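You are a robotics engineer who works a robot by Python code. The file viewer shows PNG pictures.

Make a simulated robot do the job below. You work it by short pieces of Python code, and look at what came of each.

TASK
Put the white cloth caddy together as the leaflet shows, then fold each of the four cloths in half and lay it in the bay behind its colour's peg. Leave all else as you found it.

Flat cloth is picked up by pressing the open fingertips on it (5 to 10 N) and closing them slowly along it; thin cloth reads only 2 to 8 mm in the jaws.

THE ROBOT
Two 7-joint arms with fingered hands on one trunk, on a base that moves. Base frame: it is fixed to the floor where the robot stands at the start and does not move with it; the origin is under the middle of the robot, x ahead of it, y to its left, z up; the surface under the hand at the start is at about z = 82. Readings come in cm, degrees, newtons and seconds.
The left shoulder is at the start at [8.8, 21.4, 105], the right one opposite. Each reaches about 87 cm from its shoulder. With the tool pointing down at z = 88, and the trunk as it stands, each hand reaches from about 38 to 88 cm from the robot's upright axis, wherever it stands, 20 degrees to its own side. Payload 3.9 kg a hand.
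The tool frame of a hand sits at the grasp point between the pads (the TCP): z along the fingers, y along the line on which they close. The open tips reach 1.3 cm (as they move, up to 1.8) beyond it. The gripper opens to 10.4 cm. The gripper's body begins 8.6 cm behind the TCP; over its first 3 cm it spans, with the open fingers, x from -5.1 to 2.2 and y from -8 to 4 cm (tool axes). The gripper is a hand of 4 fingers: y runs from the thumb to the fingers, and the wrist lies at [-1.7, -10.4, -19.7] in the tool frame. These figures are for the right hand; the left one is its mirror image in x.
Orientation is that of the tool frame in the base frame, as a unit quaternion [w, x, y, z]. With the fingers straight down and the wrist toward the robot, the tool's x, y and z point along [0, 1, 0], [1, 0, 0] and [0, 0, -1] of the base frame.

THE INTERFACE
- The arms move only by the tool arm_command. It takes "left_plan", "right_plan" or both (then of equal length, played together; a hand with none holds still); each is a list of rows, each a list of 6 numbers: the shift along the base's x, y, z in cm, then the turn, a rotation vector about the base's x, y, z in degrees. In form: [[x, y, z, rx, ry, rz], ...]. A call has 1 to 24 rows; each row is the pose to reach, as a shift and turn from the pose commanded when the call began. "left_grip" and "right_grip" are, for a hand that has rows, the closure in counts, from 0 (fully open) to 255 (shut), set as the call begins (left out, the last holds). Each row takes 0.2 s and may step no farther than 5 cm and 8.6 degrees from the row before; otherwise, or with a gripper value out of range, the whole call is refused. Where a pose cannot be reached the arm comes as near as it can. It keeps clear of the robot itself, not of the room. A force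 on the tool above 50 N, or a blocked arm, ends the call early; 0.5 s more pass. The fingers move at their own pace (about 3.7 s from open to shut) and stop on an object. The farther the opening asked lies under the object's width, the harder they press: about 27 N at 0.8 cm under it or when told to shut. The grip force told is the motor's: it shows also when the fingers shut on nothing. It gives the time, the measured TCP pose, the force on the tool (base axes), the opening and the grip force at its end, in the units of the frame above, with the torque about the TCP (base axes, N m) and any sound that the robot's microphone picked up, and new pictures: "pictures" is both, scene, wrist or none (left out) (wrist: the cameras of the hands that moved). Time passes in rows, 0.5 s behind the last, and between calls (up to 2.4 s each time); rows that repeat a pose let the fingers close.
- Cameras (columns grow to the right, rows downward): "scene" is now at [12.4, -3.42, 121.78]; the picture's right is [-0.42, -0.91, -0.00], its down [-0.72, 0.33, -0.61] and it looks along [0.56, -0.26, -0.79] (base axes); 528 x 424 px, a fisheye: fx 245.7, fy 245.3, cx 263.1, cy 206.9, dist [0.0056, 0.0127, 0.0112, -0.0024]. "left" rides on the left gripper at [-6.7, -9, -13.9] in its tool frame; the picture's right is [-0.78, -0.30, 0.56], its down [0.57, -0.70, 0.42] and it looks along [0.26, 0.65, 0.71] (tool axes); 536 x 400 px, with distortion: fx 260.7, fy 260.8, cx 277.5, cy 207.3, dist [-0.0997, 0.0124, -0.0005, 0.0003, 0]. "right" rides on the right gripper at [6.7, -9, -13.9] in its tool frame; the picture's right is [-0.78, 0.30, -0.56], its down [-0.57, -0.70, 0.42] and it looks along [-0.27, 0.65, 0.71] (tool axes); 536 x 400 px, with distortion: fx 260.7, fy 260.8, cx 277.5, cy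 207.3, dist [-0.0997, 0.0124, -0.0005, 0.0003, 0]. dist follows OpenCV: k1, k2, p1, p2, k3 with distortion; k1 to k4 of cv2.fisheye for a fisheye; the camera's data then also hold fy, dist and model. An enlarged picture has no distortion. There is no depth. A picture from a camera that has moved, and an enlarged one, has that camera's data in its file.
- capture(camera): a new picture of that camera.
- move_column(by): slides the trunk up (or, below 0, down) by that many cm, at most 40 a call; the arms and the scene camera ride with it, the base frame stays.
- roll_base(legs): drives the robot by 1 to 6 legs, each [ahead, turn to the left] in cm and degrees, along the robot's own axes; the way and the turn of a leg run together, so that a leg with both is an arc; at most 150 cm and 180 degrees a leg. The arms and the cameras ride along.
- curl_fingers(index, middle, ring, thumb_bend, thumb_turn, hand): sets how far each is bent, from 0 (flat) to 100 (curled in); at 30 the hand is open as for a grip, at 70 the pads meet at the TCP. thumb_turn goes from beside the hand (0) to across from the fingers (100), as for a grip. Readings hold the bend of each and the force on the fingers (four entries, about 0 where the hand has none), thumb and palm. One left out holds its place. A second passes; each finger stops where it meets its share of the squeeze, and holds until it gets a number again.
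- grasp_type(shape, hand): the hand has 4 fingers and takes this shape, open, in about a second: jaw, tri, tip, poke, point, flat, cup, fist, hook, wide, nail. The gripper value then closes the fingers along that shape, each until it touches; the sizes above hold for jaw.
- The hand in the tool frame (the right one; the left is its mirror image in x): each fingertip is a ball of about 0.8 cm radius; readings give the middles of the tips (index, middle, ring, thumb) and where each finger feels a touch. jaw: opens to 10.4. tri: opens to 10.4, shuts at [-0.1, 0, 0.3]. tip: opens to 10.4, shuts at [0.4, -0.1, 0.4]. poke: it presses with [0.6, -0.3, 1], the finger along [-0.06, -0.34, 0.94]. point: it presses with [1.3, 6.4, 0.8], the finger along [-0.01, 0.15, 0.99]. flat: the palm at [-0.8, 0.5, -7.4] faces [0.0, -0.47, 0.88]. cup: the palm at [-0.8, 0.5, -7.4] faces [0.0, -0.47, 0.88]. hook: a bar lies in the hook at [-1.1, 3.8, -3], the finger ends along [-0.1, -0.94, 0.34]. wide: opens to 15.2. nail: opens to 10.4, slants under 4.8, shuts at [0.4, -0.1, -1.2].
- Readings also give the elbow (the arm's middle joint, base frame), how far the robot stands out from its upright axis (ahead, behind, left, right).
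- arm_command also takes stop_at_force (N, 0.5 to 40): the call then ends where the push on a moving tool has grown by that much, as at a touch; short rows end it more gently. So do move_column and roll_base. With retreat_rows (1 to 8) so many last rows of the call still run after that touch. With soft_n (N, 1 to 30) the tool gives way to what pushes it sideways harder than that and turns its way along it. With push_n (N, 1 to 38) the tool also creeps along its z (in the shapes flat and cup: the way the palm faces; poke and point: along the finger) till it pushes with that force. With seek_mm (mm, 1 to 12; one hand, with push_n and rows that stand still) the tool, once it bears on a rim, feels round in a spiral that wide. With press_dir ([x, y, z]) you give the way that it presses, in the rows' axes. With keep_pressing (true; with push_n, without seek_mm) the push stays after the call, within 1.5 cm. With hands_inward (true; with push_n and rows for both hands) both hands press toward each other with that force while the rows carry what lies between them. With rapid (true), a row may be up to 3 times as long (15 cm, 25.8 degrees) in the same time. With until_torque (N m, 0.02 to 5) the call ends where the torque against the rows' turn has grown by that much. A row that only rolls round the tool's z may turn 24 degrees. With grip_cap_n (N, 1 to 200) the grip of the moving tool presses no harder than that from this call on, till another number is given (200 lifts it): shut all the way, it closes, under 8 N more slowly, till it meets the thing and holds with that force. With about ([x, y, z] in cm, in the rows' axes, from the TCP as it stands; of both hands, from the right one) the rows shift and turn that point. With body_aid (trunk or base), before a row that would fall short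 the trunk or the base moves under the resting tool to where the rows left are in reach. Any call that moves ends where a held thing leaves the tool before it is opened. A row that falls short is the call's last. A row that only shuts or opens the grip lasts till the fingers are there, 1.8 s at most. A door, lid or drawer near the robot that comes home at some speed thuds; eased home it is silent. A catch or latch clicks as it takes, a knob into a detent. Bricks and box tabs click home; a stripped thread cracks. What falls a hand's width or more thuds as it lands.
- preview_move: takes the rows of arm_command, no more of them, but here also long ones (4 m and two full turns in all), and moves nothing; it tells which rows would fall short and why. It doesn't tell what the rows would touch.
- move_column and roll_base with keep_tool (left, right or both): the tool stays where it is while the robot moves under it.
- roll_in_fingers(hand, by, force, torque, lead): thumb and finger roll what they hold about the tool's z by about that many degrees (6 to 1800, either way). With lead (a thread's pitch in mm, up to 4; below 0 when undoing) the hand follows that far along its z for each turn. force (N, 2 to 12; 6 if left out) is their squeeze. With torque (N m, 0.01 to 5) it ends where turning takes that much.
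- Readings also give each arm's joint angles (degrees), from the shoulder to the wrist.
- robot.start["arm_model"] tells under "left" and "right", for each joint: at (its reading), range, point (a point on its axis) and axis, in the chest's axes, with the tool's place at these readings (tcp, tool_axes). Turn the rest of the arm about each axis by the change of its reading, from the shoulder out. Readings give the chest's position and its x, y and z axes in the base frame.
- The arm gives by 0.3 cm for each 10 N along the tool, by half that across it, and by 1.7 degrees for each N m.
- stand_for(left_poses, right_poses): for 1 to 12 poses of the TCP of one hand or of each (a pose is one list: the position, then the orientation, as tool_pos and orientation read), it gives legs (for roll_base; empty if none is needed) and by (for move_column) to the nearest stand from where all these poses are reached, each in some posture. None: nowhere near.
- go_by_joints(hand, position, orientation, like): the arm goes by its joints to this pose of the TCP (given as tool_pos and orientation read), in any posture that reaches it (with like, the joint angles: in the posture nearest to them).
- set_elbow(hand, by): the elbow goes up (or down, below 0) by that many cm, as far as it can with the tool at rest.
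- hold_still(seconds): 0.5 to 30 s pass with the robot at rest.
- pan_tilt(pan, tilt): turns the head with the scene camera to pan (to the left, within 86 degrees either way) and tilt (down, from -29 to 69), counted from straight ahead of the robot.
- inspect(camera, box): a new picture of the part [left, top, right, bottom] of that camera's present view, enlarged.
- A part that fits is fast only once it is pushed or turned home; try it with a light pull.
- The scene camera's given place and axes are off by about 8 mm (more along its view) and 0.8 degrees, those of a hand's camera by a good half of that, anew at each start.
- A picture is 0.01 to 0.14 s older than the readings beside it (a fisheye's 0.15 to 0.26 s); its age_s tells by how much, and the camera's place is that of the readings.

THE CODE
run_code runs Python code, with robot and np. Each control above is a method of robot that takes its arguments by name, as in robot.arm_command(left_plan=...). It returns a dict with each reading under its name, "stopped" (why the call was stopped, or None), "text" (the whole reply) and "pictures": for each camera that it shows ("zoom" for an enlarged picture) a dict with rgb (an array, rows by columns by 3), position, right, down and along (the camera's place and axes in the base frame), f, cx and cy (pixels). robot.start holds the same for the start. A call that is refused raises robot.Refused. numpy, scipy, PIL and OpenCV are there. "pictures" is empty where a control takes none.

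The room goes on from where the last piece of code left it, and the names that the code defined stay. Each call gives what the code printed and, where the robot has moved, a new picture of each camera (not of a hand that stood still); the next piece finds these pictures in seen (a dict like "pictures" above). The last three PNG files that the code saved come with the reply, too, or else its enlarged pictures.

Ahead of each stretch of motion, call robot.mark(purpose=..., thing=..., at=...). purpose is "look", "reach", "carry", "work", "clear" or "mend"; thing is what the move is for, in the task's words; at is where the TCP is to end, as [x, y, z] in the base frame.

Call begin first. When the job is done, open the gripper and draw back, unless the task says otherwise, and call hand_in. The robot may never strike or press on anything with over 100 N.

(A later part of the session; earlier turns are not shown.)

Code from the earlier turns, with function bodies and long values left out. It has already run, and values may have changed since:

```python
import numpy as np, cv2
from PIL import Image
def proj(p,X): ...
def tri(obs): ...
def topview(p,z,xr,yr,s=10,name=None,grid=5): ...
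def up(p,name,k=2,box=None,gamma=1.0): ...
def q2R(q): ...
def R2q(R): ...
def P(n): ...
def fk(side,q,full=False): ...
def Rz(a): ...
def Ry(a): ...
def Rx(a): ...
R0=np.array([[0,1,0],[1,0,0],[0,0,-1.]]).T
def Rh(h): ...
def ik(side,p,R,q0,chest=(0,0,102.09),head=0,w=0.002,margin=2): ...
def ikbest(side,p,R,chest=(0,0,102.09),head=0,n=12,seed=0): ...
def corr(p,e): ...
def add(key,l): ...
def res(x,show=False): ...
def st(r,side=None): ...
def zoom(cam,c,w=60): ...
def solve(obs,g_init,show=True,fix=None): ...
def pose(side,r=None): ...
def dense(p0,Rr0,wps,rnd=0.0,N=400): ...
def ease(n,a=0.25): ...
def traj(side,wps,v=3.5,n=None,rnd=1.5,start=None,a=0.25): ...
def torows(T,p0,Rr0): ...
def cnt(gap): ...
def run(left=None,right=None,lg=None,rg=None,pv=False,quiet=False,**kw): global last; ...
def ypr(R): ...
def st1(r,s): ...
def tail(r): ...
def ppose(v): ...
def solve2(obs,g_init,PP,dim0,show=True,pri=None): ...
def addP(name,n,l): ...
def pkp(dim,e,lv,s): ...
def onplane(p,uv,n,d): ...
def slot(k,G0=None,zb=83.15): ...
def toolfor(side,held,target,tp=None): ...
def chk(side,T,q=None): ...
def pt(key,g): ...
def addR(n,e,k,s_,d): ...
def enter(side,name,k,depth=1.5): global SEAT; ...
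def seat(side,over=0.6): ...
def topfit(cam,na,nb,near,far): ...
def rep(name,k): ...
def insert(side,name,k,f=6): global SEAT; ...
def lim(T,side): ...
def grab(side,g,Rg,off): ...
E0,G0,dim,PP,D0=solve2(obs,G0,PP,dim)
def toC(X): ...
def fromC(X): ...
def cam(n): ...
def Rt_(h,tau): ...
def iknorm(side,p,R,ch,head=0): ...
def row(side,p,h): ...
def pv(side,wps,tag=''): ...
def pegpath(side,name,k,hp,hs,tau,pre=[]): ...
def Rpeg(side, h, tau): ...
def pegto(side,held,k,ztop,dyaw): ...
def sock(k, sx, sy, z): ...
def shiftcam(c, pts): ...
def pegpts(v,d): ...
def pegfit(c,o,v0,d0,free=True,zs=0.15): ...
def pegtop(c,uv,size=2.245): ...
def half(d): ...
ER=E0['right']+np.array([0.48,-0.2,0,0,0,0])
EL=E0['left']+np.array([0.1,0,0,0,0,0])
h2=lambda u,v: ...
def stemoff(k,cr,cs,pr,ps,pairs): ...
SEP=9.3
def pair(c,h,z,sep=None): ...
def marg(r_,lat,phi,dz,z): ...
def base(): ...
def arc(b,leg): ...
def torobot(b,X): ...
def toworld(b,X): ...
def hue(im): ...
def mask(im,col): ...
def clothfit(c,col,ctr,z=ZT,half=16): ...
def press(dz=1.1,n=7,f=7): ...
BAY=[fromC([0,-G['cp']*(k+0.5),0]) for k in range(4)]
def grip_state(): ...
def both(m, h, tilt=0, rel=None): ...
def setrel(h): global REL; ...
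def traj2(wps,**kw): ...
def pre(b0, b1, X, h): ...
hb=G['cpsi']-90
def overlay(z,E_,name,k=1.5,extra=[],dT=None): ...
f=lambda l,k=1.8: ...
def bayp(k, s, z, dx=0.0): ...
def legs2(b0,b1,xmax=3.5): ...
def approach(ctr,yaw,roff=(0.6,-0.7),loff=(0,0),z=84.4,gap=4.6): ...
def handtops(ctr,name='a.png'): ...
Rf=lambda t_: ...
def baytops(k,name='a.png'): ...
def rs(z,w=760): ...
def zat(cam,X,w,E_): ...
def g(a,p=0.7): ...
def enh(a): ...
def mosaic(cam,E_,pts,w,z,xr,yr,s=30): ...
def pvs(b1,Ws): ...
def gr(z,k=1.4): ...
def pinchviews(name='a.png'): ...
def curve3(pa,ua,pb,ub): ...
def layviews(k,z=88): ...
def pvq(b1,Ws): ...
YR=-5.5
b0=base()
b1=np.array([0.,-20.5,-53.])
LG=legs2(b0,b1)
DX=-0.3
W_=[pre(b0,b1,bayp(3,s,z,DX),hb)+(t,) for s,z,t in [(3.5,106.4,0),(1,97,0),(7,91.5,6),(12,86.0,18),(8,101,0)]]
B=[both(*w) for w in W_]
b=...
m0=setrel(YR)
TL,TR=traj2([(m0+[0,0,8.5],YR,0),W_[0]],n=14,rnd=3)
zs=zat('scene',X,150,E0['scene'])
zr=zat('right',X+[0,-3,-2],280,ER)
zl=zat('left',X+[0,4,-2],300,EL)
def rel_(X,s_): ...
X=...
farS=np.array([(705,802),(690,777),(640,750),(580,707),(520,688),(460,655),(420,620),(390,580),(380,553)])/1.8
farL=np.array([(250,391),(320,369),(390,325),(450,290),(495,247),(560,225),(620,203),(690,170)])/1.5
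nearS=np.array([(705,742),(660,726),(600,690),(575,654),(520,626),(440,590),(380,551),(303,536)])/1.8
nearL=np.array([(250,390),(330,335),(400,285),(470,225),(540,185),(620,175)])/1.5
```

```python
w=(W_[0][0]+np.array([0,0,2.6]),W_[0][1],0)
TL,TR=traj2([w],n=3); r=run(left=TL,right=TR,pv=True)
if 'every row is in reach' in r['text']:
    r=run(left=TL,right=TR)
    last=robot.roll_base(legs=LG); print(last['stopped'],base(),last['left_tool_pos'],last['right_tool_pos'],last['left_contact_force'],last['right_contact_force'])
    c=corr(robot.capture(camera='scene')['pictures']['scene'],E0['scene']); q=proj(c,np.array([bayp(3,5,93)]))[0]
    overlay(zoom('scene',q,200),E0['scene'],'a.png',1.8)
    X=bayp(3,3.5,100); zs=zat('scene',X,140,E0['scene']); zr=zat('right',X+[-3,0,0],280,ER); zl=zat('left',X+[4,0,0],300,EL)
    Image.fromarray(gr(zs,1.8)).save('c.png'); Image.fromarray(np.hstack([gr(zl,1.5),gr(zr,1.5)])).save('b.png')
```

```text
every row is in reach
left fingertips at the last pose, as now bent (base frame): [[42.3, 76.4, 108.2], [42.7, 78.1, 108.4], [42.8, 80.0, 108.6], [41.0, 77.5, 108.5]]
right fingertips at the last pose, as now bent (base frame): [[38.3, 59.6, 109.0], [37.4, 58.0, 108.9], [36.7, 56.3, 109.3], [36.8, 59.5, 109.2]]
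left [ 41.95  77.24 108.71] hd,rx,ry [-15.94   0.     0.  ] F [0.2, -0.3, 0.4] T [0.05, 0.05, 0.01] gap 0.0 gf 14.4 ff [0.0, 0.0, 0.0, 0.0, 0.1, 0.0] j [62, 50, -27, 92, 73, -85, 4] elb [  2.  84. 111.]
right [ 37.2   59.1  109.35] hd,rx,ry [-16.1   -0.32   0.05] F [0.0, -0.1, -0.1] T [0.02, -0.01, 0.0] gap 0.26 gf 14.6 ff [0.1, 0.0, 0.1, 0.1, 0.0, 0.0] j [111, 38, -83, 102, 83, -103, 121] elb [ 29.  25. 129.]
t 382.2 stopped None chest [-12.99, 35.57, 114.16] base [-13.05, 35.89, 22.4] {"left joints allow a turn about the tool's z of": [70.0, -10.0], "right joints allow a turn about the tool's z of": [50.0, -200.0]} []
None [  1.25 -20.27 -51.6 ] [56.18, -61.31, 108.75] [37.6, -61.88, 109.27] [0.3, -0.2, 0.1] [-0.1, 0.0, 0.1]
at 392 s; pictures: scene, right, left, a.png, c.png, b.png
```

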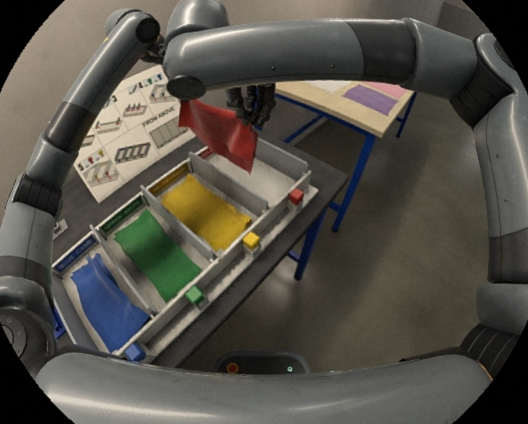

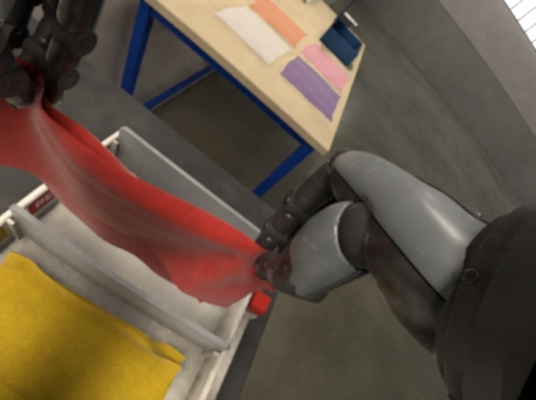

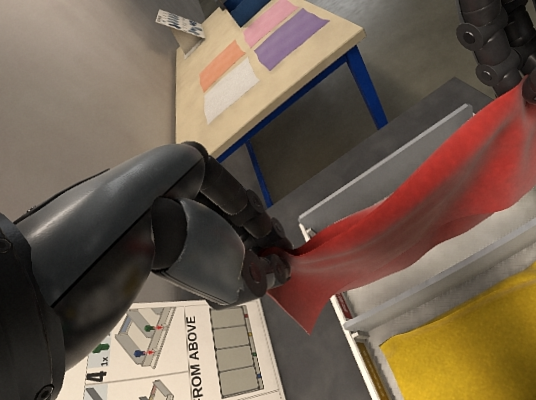

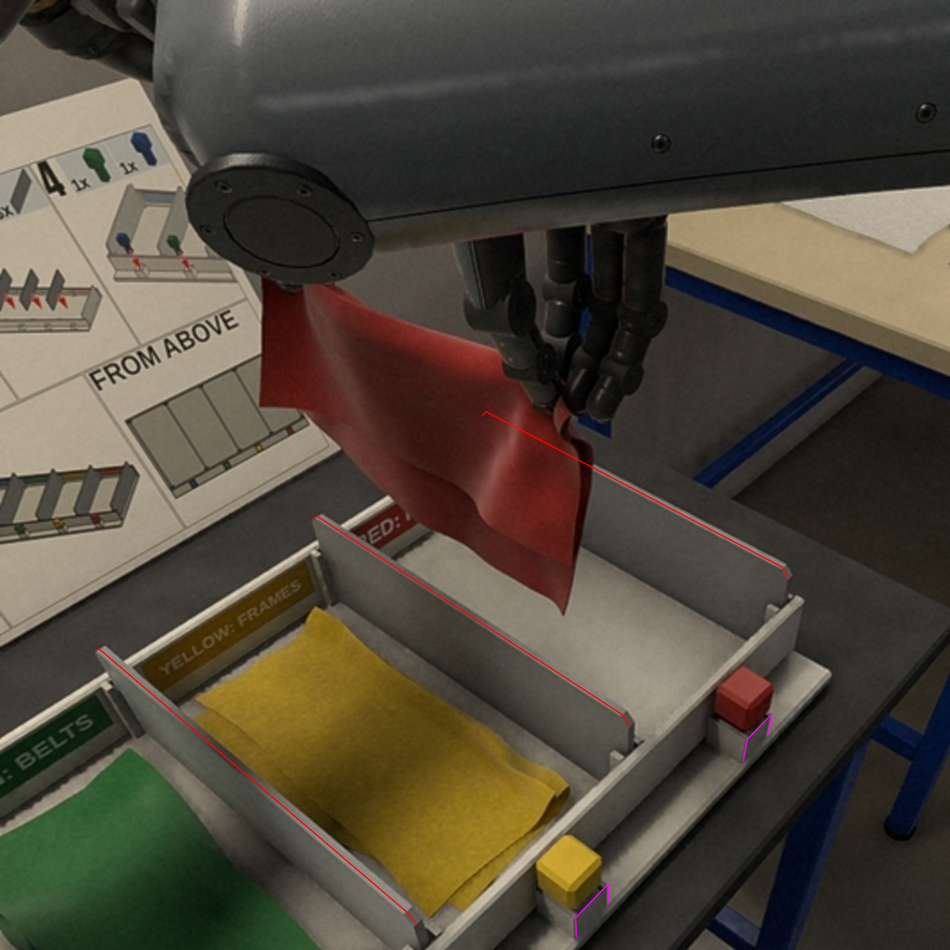

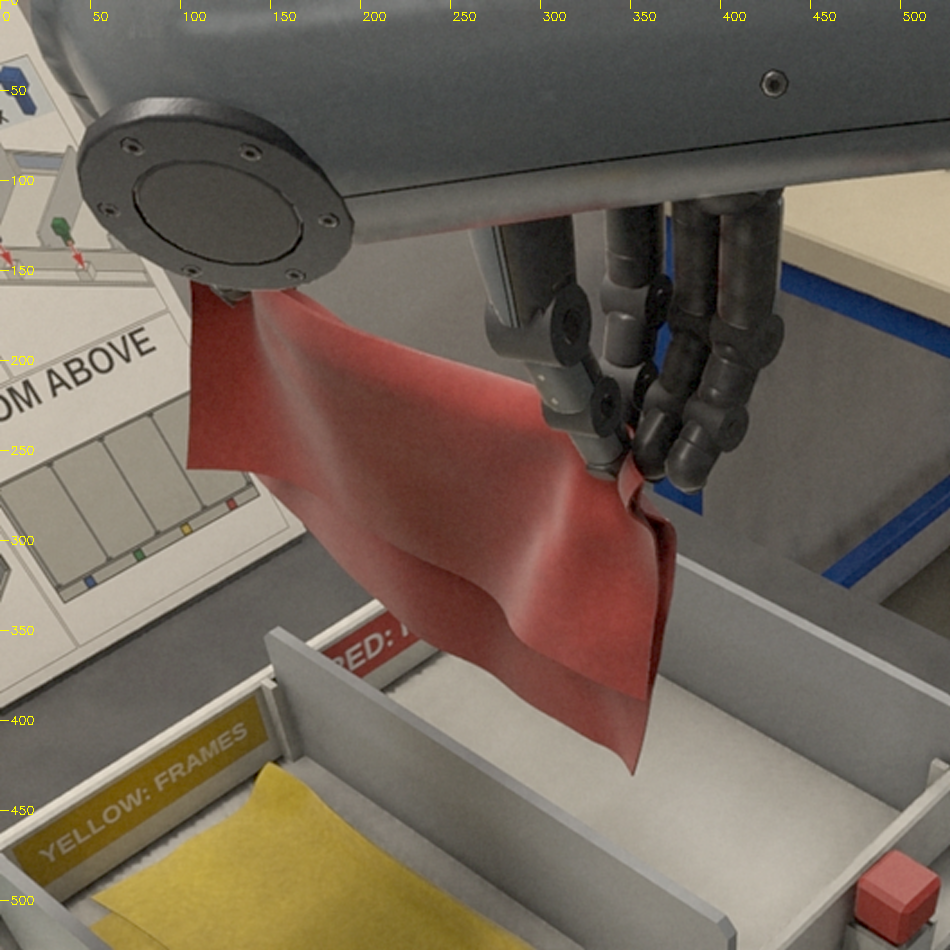

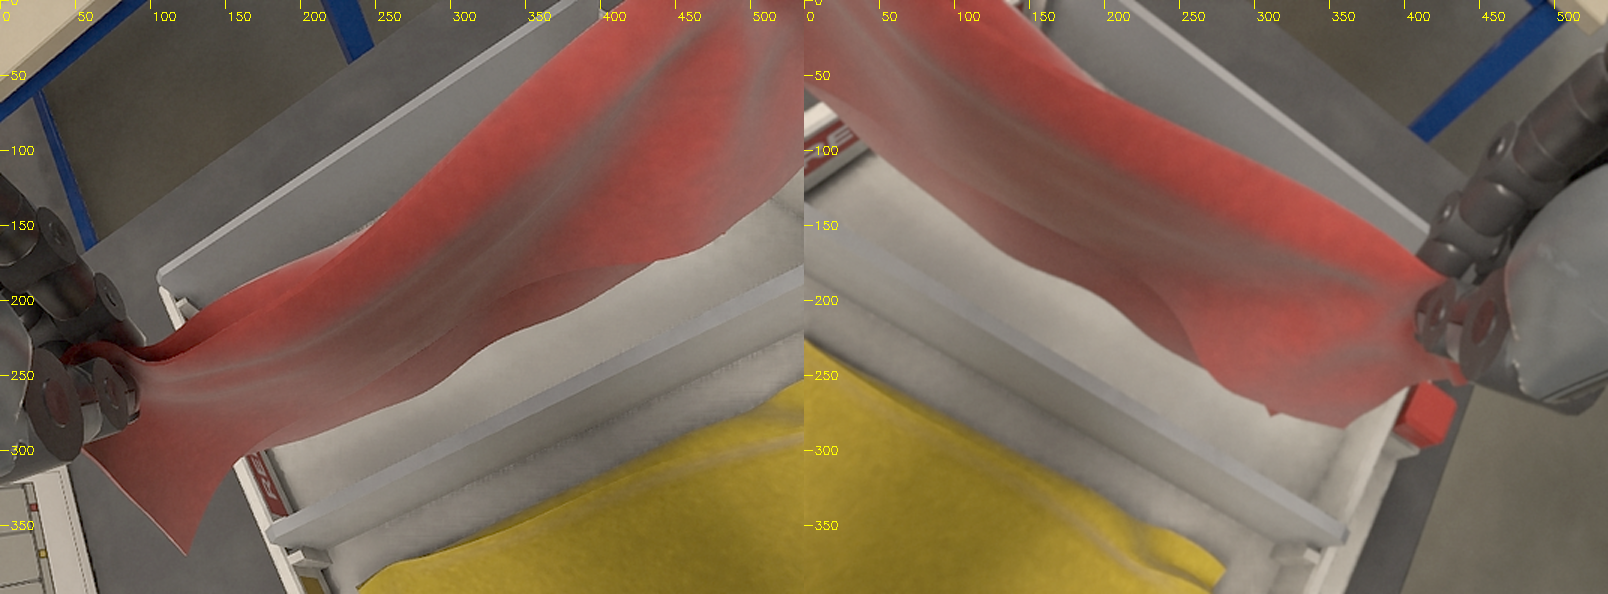

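```python
REL=[(np.array([-0.3,9.4,-0.27]),R0),(np.array([0.3,-9.4,0.27]),R0)]; DX=-0.2
def wp(k,Z,sL,sR,t=0):
    return (bayp(k,(sL+sR)/2,Z,DX),hb-np.degrees(np.arcsin((sL-sR)/18.8)),t)
robot.mark(purpose="carry",thing="red cloth",at=[float(v) for v in bayp(3,11,86,DX+SEP)])
W1=[wp(3,104,4.4,4.4),wp(3,100.0,3.6,3.4),wp(3,98.9,1.6,1.8)]
W2=[wp(3,98.4,1.3,1.9),wp(3,97.6,1.3,2.8),wp(3,96.5,1.4,3.7),wp(3,95.3,1.4,4.0),wp(3,94.2,1.5,4.0)]
W3=[wp(3,93.6,3.0,4.0),wp(3,93.1,4.6,4.2),wp(3,92.6,5.8,4.6),wp(3,91.6,6.8,5.6,1),wp(3,90.0,8.2,7.2,4),wp(3,88.2,9.8,8.9,8),wp(3,86.4,11.1,10.5,12)]
B=[both(*w) for w in W1+W2+W3]
r=run(left=[b[0] for b in B],right=[b[1] for b in B],pv=True)
if 'every row is in reach' in r['text']:
    TL,TR=traj2(W1,n=10); r=run(left=TL,right=TR,quiet=True); print(r['stopped'],r['left_contact_force'],r['right_contact_force'])
    TL,TR=traj2(W2,n=10,rnd=0.4,a=0.12); r=run(left=TL,right=TR)
    zs,zl,zr=layviews(3)
```

```text
every row is in reach
left fingertips at the last pose, as now bent (base frame): [[53.2, -71.4, 85.7], [55.0, -71.3, 85.8], [56.8, -71.1, 86.0], [54.0, -70.1, 85.7]]
right fingertips at the last pose, as now bent (base frame): [[35.8, -71.2, 86.5], [34.0, -70.7, 86.4], [32.2, -70.3, 86.7], [35.2, -69.8, 86.5]]
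None [-0.1, -0.7, 0.4] [0.2, 0.1, -0.2]
left [ 53.95 -61.11  93.96] hd,rx,ry [-83.46  -0.01   0.23] F [-0.2, -0.4, 0.5] T [0.09, -0.02, 0.0] gap 0.0 gf 14.3 ff [0.0, 0.1, 0.0, 0.0, 0.1, 0.0] j [44, 49, -32, 102, 58, -72, 14] elb [ 50. -17. 103.]
right [ 35.34 -63.83  94.42] hd,rx,ry [-83.58   0.33   0.25] F [-0.1, 0.0, 0.0] T [0.0, -0.01, 0.01] gap 0.0 gf 15.2 ff [0.0, 0.0, 0.0, 0.1, 0.1, 0.0] j [98, 40, -94, 112, 67, -90, 126] elb [  1. -67. 123.]
t 397.7 stopped None chest [0.87, -20.36, 114.17] base [1.25, -20.27, -51.6] {"left joints allow a turn about the tool's z of": [100.0, -20.0], "right joints allow a turn about the tool's z of": [60.0, -260.0]} []
at 398 s; pictures: scene, right, left, a.png, b.png
```

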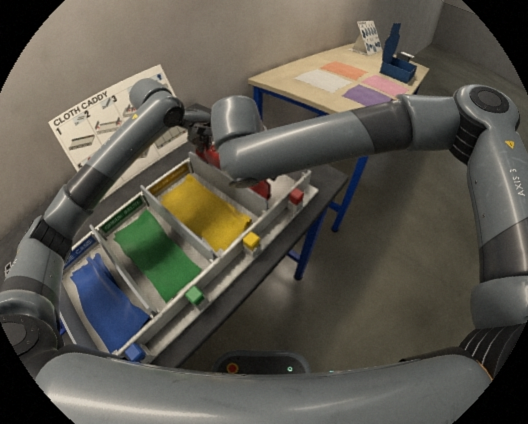

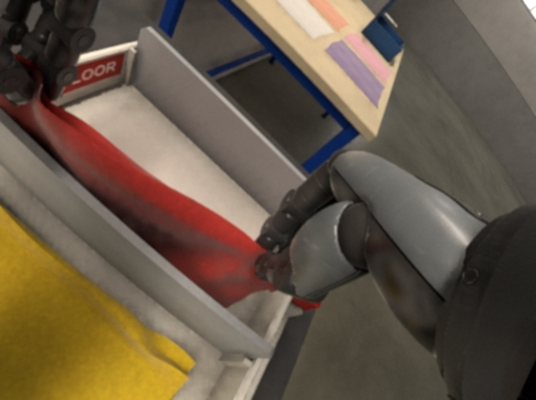

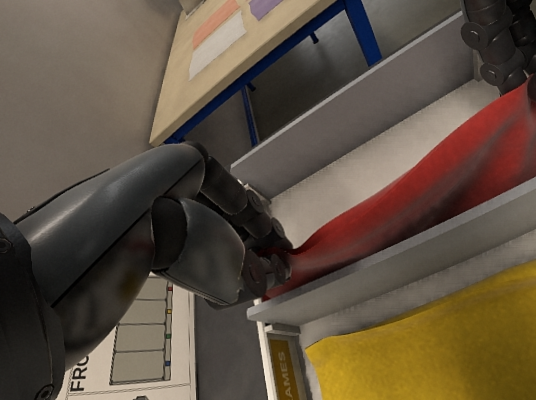

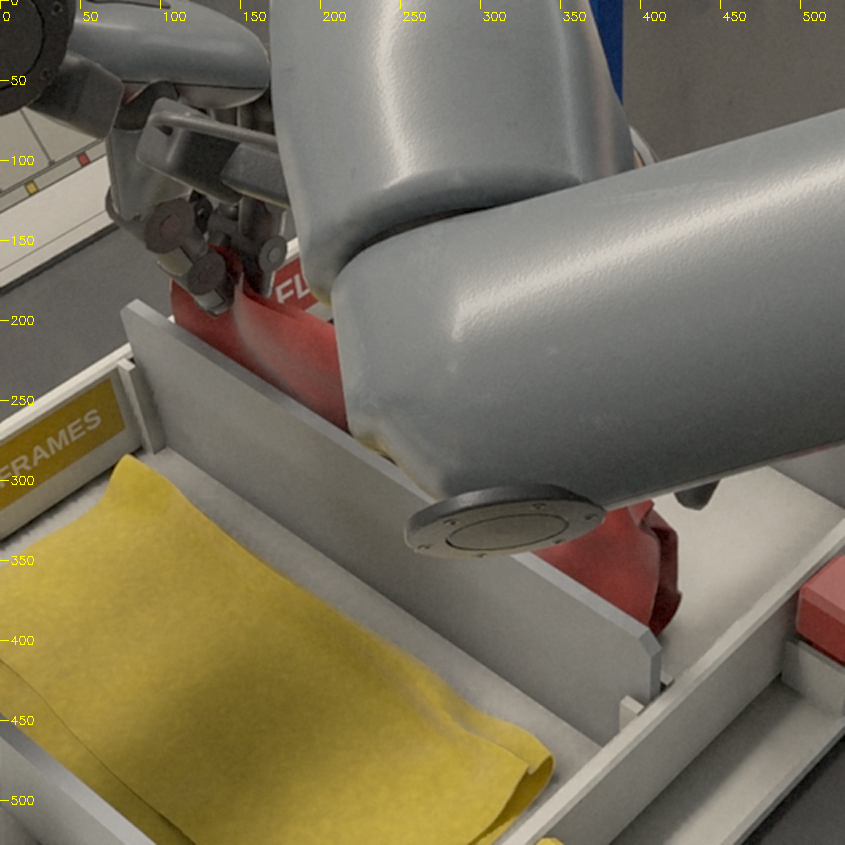

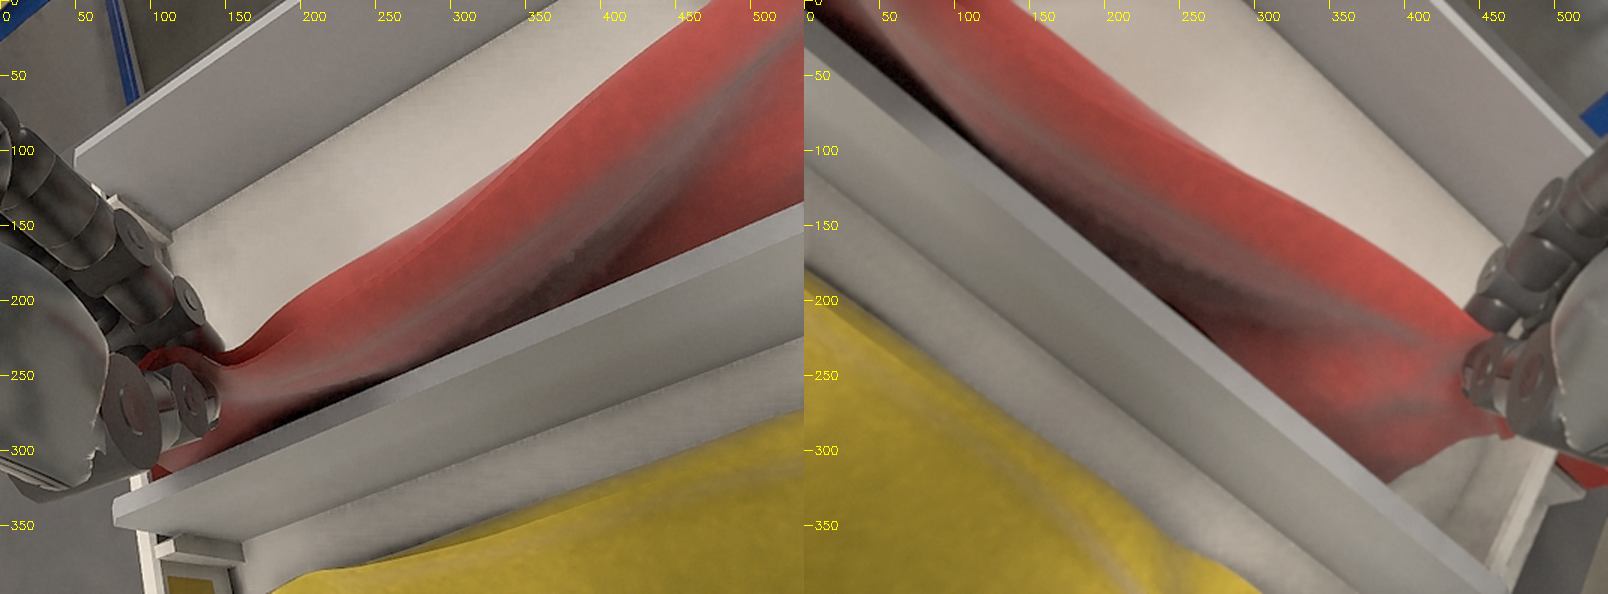

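```python
TL,TR=traj2(W3,n=19,rnd=0.4,a=0.12); r=run(left=TL,right=TR)
zs,zl,zr=layviews(3,84); baytops(3,'a.png')
```

```text
left [ 53.96 -70.86  86.05] hd,rx,ry [-93.13 -12.05   0.44] F [0.3, -0.5, 0.5] T [0.1, 0.03, -0.03] gap 0.0 gf 15.2 ff [0.0, 0.1, 0.0, 0.1, 0.0, 0.0] j [46, 35, -37, 80, 59, -51, -7] elb [ 46. -23. 100.]
right [ 35.05 -70.33  86.75] hd,rx,ry [-93.11 -12.16   0.67] F [0.0, 0.0, 0.1] T [0.0, -0.01, 0.02] gap 0.0 gf 15.2 ff [0.0, 0.1, 0.0, 0.0, 0.1, 0.0] j [95, 33, -107, 101, 56, -91, 137] elb [  4. -66. 119.]
t 402.1 stopped None chest [0.87, -20.34, 113.98] base [1.25, -20.27, -51.6] {"left joints allow a turn about the tool's z of": [50.0, -10.0], "right joints allow a turn about the tool's z of": [50.0, -110.0]} []
at 402 s; pictures: scene, right, left, b.png, a.png
```

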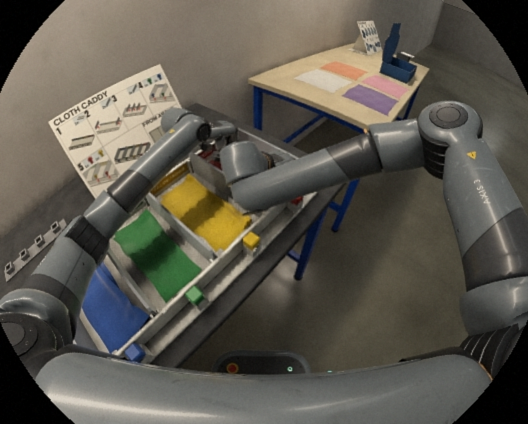

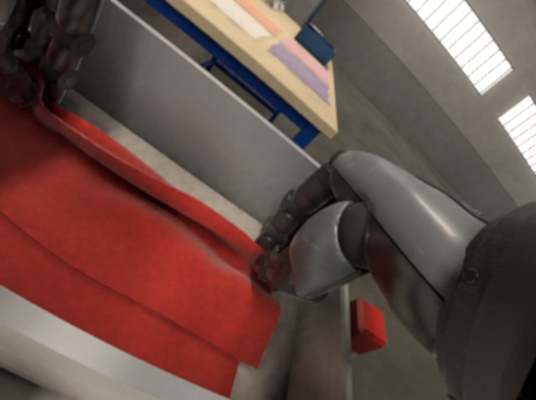

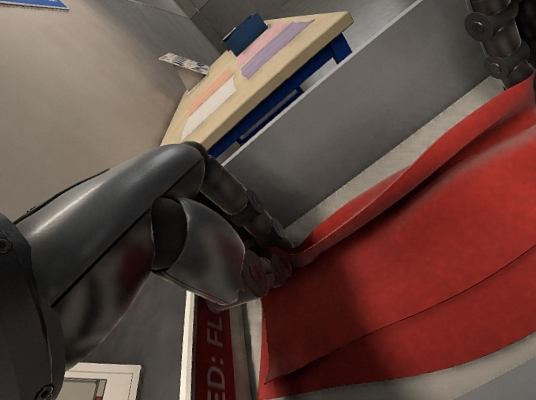

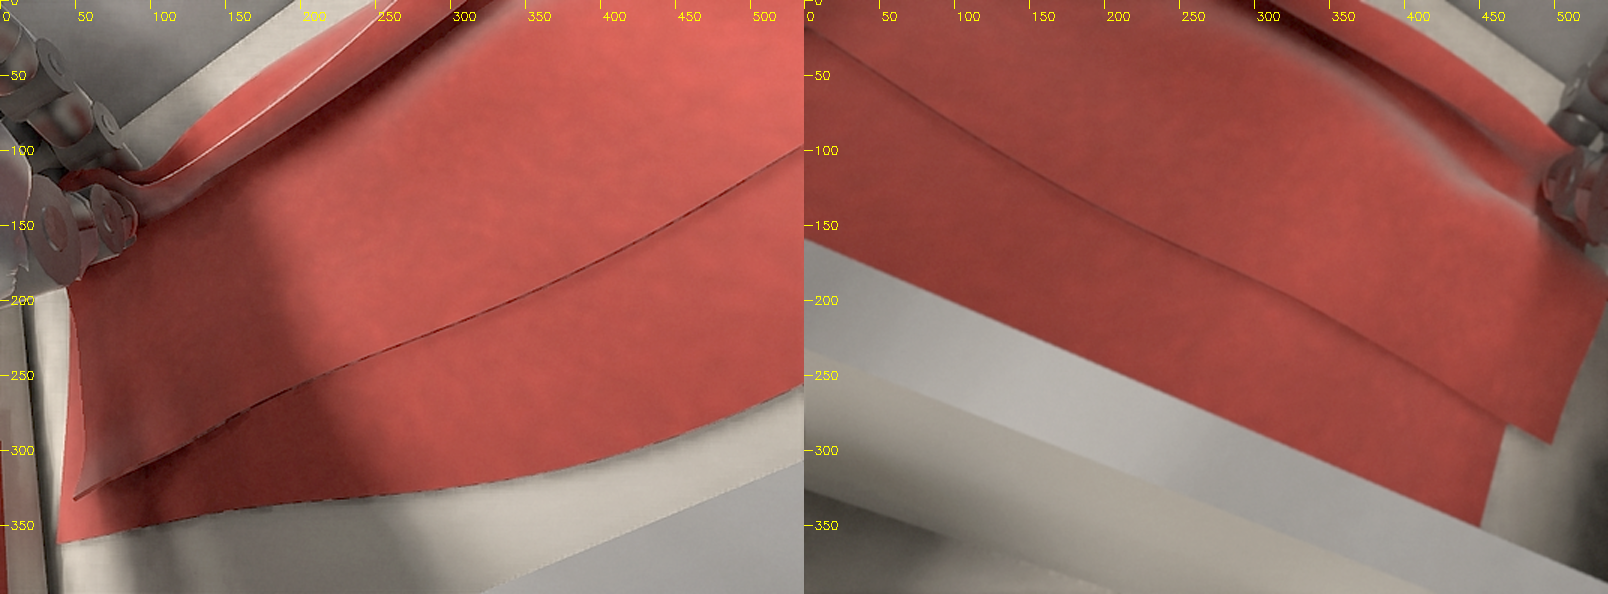

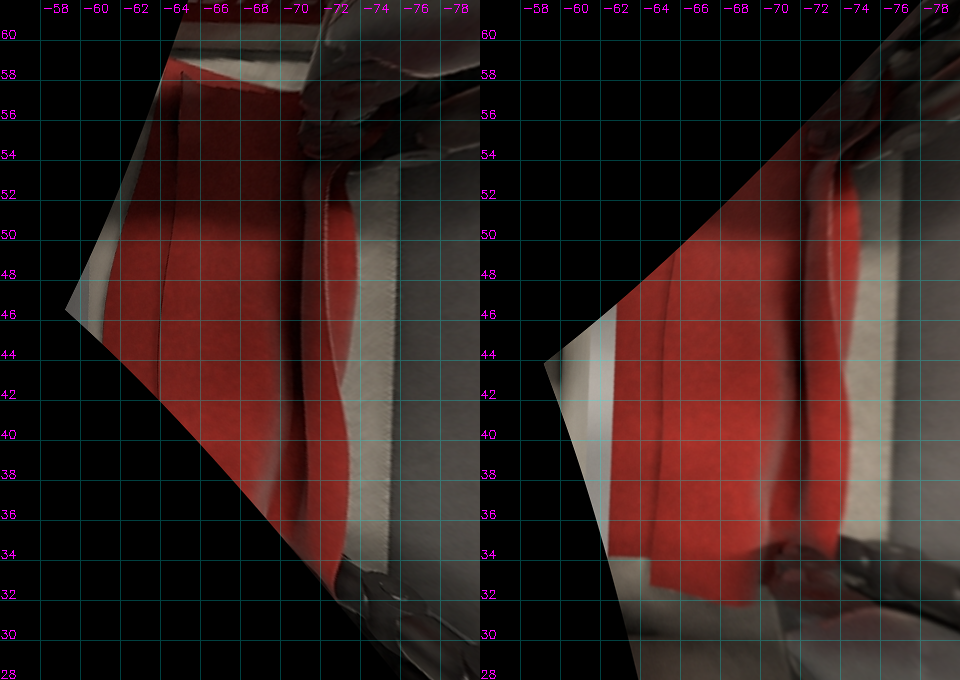

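```python
robot.mark(purpose="mend",thing="red cloth",at=[float(v) for v in bayp(3,10.6,86.0,DX+SEP)])
def traj3(Ws,**kw):  # (Z,sL,sR,tilt,left lower by)
    B=[both(*wp(3,*w[:4])) for w in Ws]
    L=[(b[0][0]-[0,0,w[4]],b[0][1]) for b,w in zip(B,Ws)]
    return traj('left',L,**kw),traj('right',[b[1] for b in B],**kw)
TL,TR=traj3([(88.3,9.6,8.8,8,0.1),(91.0,7.3,6.0,3,0.3),(93.1,5.0,3.5,0,0.6),(93.8,3.6,2.0,0,0.8),(93.6,3.2,1.6,0,0.8)],n=14,rnd=0.5,a=0.15)
r=run(left=TL,right=TR,quiet=True); print(r['stopped'],r['left_contact_force'],r['right_contact_force'])
if not r['stopped']:
    TL,TR=traj3([(93.1,3.3,1.7,0,0.7),(92.1,4.3,2.8,0,0.6),(90.3,6.3,4.9,2,0.4),(88.2,8.6,7.5,6,0.2),(86.2,10.7,10.1,11,0.0)],n=14,rnd=0.4,a=0.12)
    r=run(left=TL,right=TR)
zs,zl,zr=layviews(3,84); baytops(3,'a.png')
```

```text
None [0.1, -0.4, 0.6] [0.2, -0.1, 0.0]
left [ 53.98 -70.53  85.9 ] hd,rx,ry [-93.02 -11.01   0.29] F [0.0, -0.3, 0.6] T [0.1, -0.01, -0.01] gap 0.0 gf 15.9 ff [0.0, 0.0, 0.0, 0.1, 0.1, 0.0] j [46, 35, -37, 80, 59, -51, -6] elb [ 46. -23. 100.]
right [ 35.17 -69.88  86.51] hd,rx,ry [-93.34 -11.     0.66] F [-0.1, 0.2, 0.1] T [-0.01, -0.01, 0.01] gap 0.0 gf 14.8 ff [0.1, 0.0, 0.0, 0.0, 0.0, 0.0] j [94, 32, -106, 101, 56, -91, 137] elb [  4. -66. 119.]
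t 408.4 stopped None chest [0.85, -20.33, 114.17] base [1.25, -20.27, -51.6] {"left joints allow a turn about the tool's z of": [50.0, -10.0], "right joints allow a turn about the tool's z of": [40.0, -110.0]} []
at 408 s; pictures: scene, right, left, b.png, a.png
```

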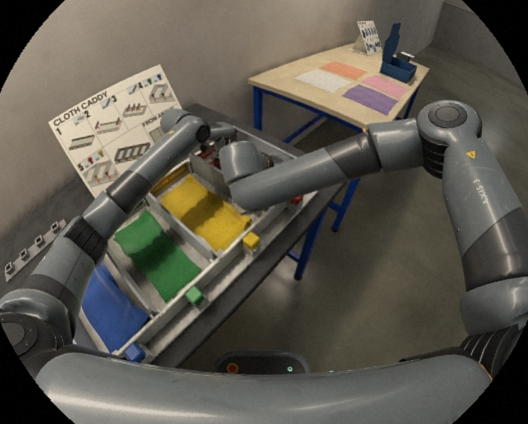

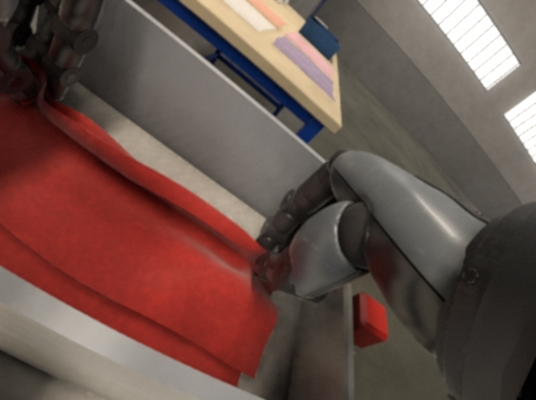

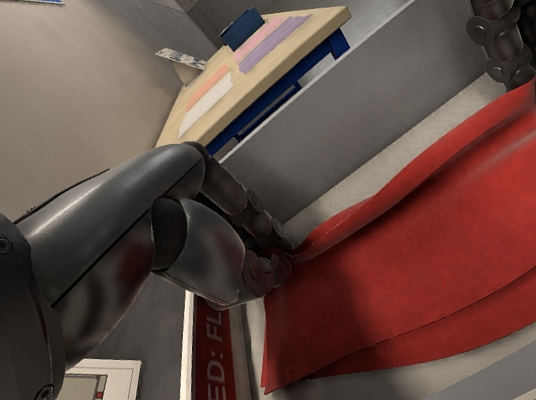

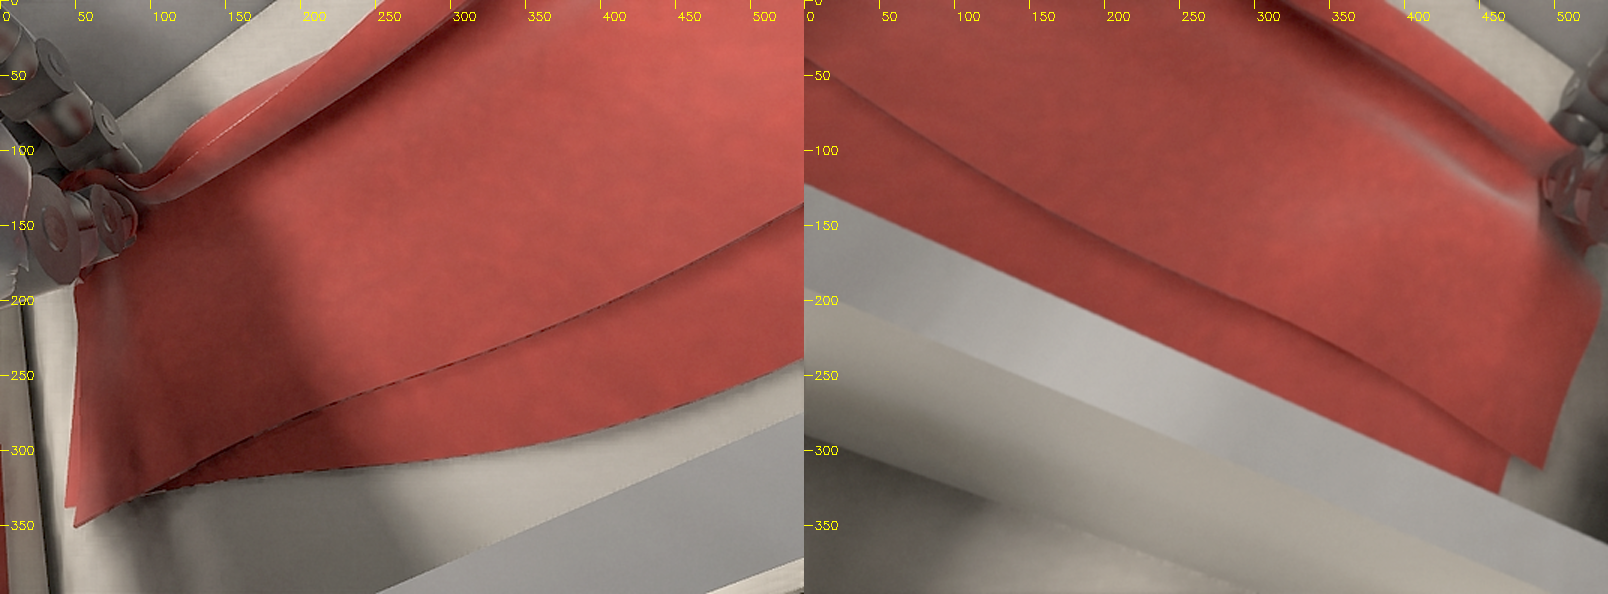

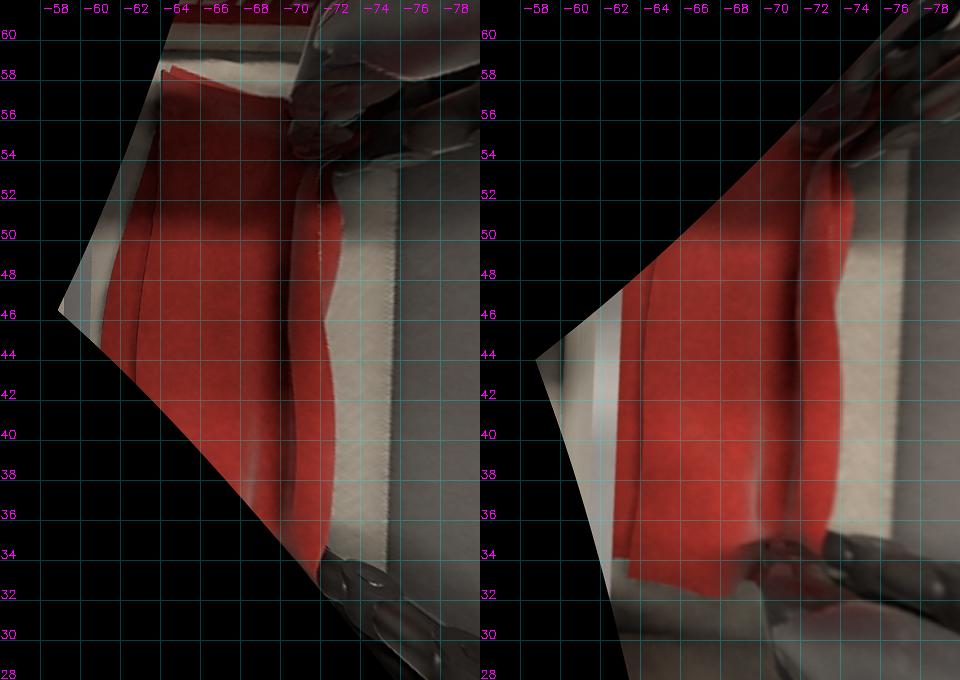

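```python
TL,TR=traj3([(85.7,11.5,11.3,15,0.0)],n=3)
r=run(left=TL,right=TR,quiet=True); print(r['left_contact_force'],r['right_contact_force'])
robot.mark(purpose="clear",thing="red cloth",at=[float(v) for v in bayp(3,7.5,101,DX+SEP)])
r=run(left=[pose('left')]*4,right=[pose('right')]*4,lg=cnt(2.7),rg=cnt(2.7),grip_cap_n=200)
TL,TR=traj2([(bayp(3,11.0,90.5,DX),hb,13),(bayp(3,7.5,101,DX),hb,0)],n=11,rnd=2)
r=run(left=TL,right=TR)
zs,zl,zr=layviews(3,84); baytops(3,'c.png')
```

```text
[0.1, -0.5, 1.1] [0.1, 0.0, 0.2]
left [ 53.85 -71.2   85.38] hd,rx,ry [-91.97 -15.28   0.49] F [0.2, 1.4, 0.2] T [0.05, 0.03, -0.01] gap 2.87 gf 0.0 ff [0.0, 1.8, 0.0, 0.1, 0.1, 0.0] j [44, 34, -37, 80, 57, -46, -6] elb [ 46. -22.  99.]
right [ 35.02 -71.06  86.04] hd,rx,ry [-91.85 -15.05   0.47] F [0.0, -0.1, 0.0] T [-0.01, 0.01, 0.0] gap 2.71 gf 0.1 ff [0.0, 0.0, 0.0, 0.0, 0.0, 0.0] j [94, 32, -109, 100, 52, -91, 138] elb [  4. -66. 119.]
t 411.2 stopped None chest [0.84, -20.32, 114.17] base [1.25, -20.26, -51.6] {'left_mean force': [0.3, 0.06, 0.43], 'left_touch': [None, [1.11, 5.64, -2.88], None, None], 'right_mean force': [-0.04, -0.02, 0.03], "left joints allow a turn about the tool's z of": [50.0, -10.0], "right joints allow a turn about the tool's z of": [50.0, -110.0]} []
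left [ 53.89 -67.26 100.73] hd,rx,ry [-91.15   0.23   0.34] F [-0.2, -0.6, 0.6] T [0.12, -0.04, 0.0] gap 2.71 gf 0.1 ff [0.0, 0.0, 0.1, 0.0, 0.0, 0.0] j [60, 41, -33, 85, 66, -77, 3] elb [ 49. -25. 107.]
right [ 35.14 -67.44 101.31] hd,rx,ry [-91.15   0.35   0.23] F [0.1, 0.1, -0.2] T [-0.03, 0.01, -0.01] gap 2.71 gf 0.1 ff [0.0, 0.0, 0.0, 0.0, 0.0, 0.1] j [104, 43, -91, 106, 76, -95, 123] elb [ -0. -66. 126.]
t 414.0 stopped None chest [0.86, -20.36, 114.11] base [1.25, -20.27, -51.6] {"left joints allow a turn about the tool's z of": [60.0, -10.0], "right joints allow a turn about the tool's z of": [50.0, -210.0]} []
at 414 s; pictures: scene, right, left, a.png, b.png, c.png
```

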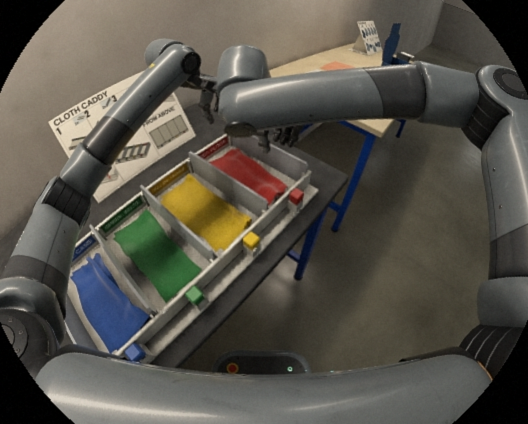

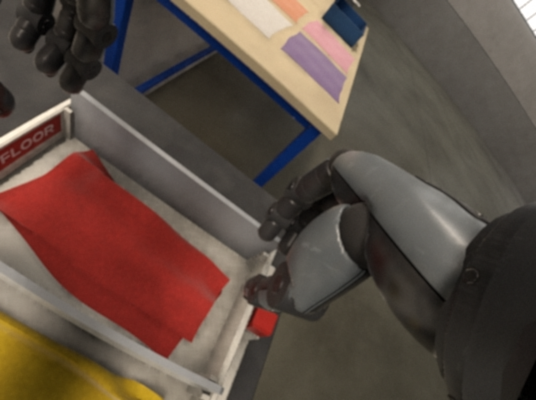

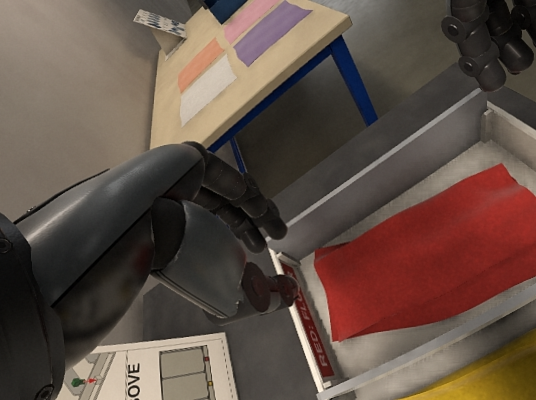

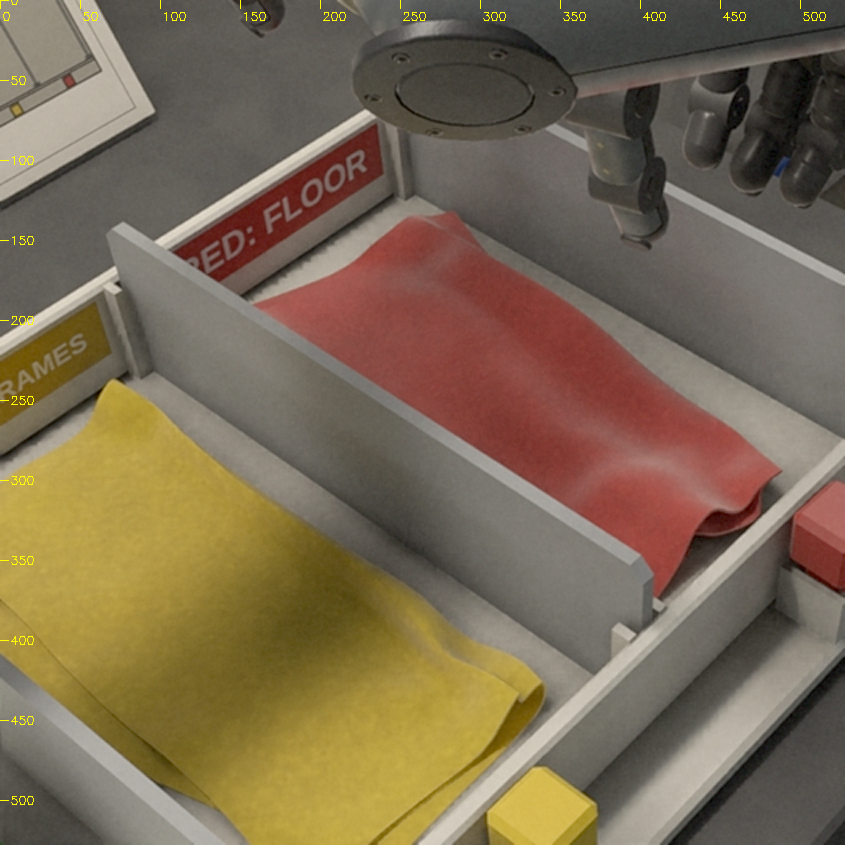

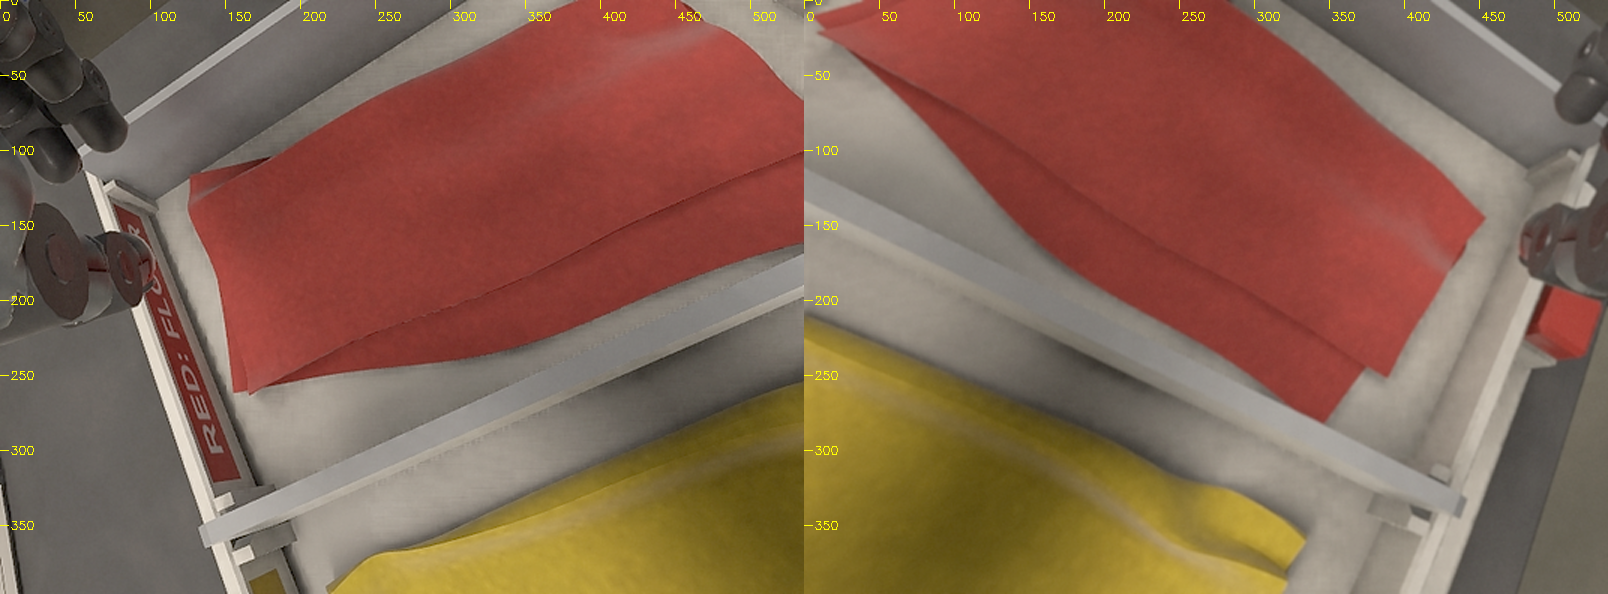

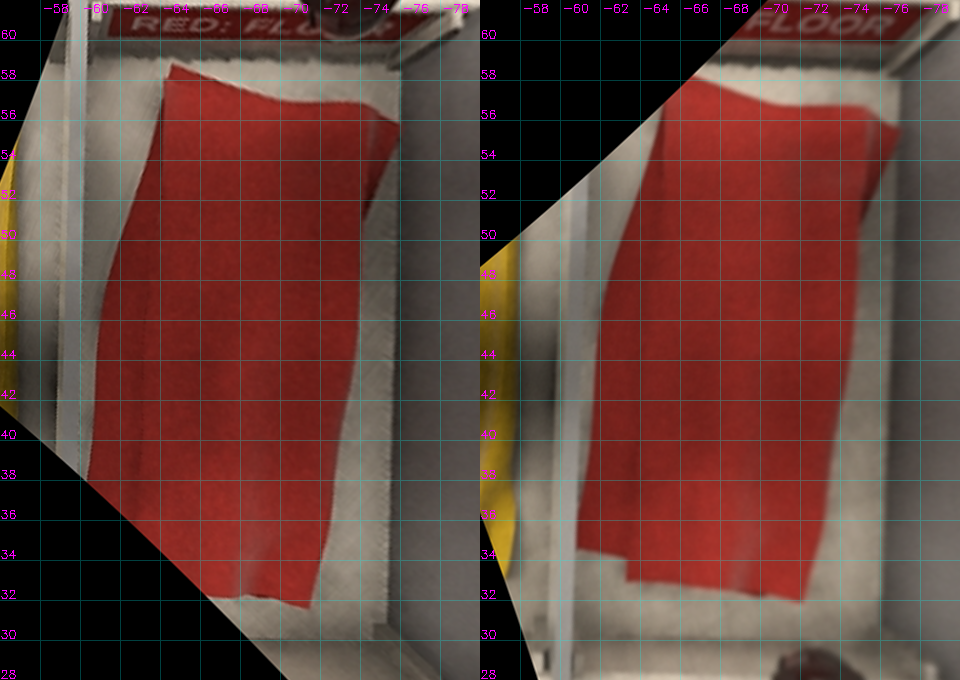

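```python
def zavg(X,w,n=4):
    acc=[]
    for i in range(n):
        z=zat('scene',X,w,E0['scene']); acc.append(z['rgb'].astype(float))
    z['rgb']=np.mean(acc,0).astype(np.uint8); return z
Z=[zavg([44,BAY[k][1],84],135 if k<2 else 115) for k in range(4)]
Image.fromarray(np.vstack([np.hstack([cv2.resize(g(Z[k]['rgb'],0.7),(720,720),interpolation=cv2.INTER_CUBIC) for k in ks]) for ks in ((0,1),(2,3))])).save('a.png')
zg=zavg([36,-32,84],70); zg2=zavg([48,-30,84],70)
Image.fromarray(np.hstack([cv2.resize(g(z['rgb'],0.6),(800,800),interpolation=cv2.INTER_CUBIC) for z in (zg,zg2)])).save('b.png')
Image.fromarray(np.hstack([g(topview(Z[k],83.5,(28,62),(2*round(BAY[k][1]/2)-10,2*round(BAY[k][1]/2)+10),20,grid=2)) for k in range(4)])).save('c.png')
```

```text
at 414 s; pictures: a.png, b.png, c.png
```

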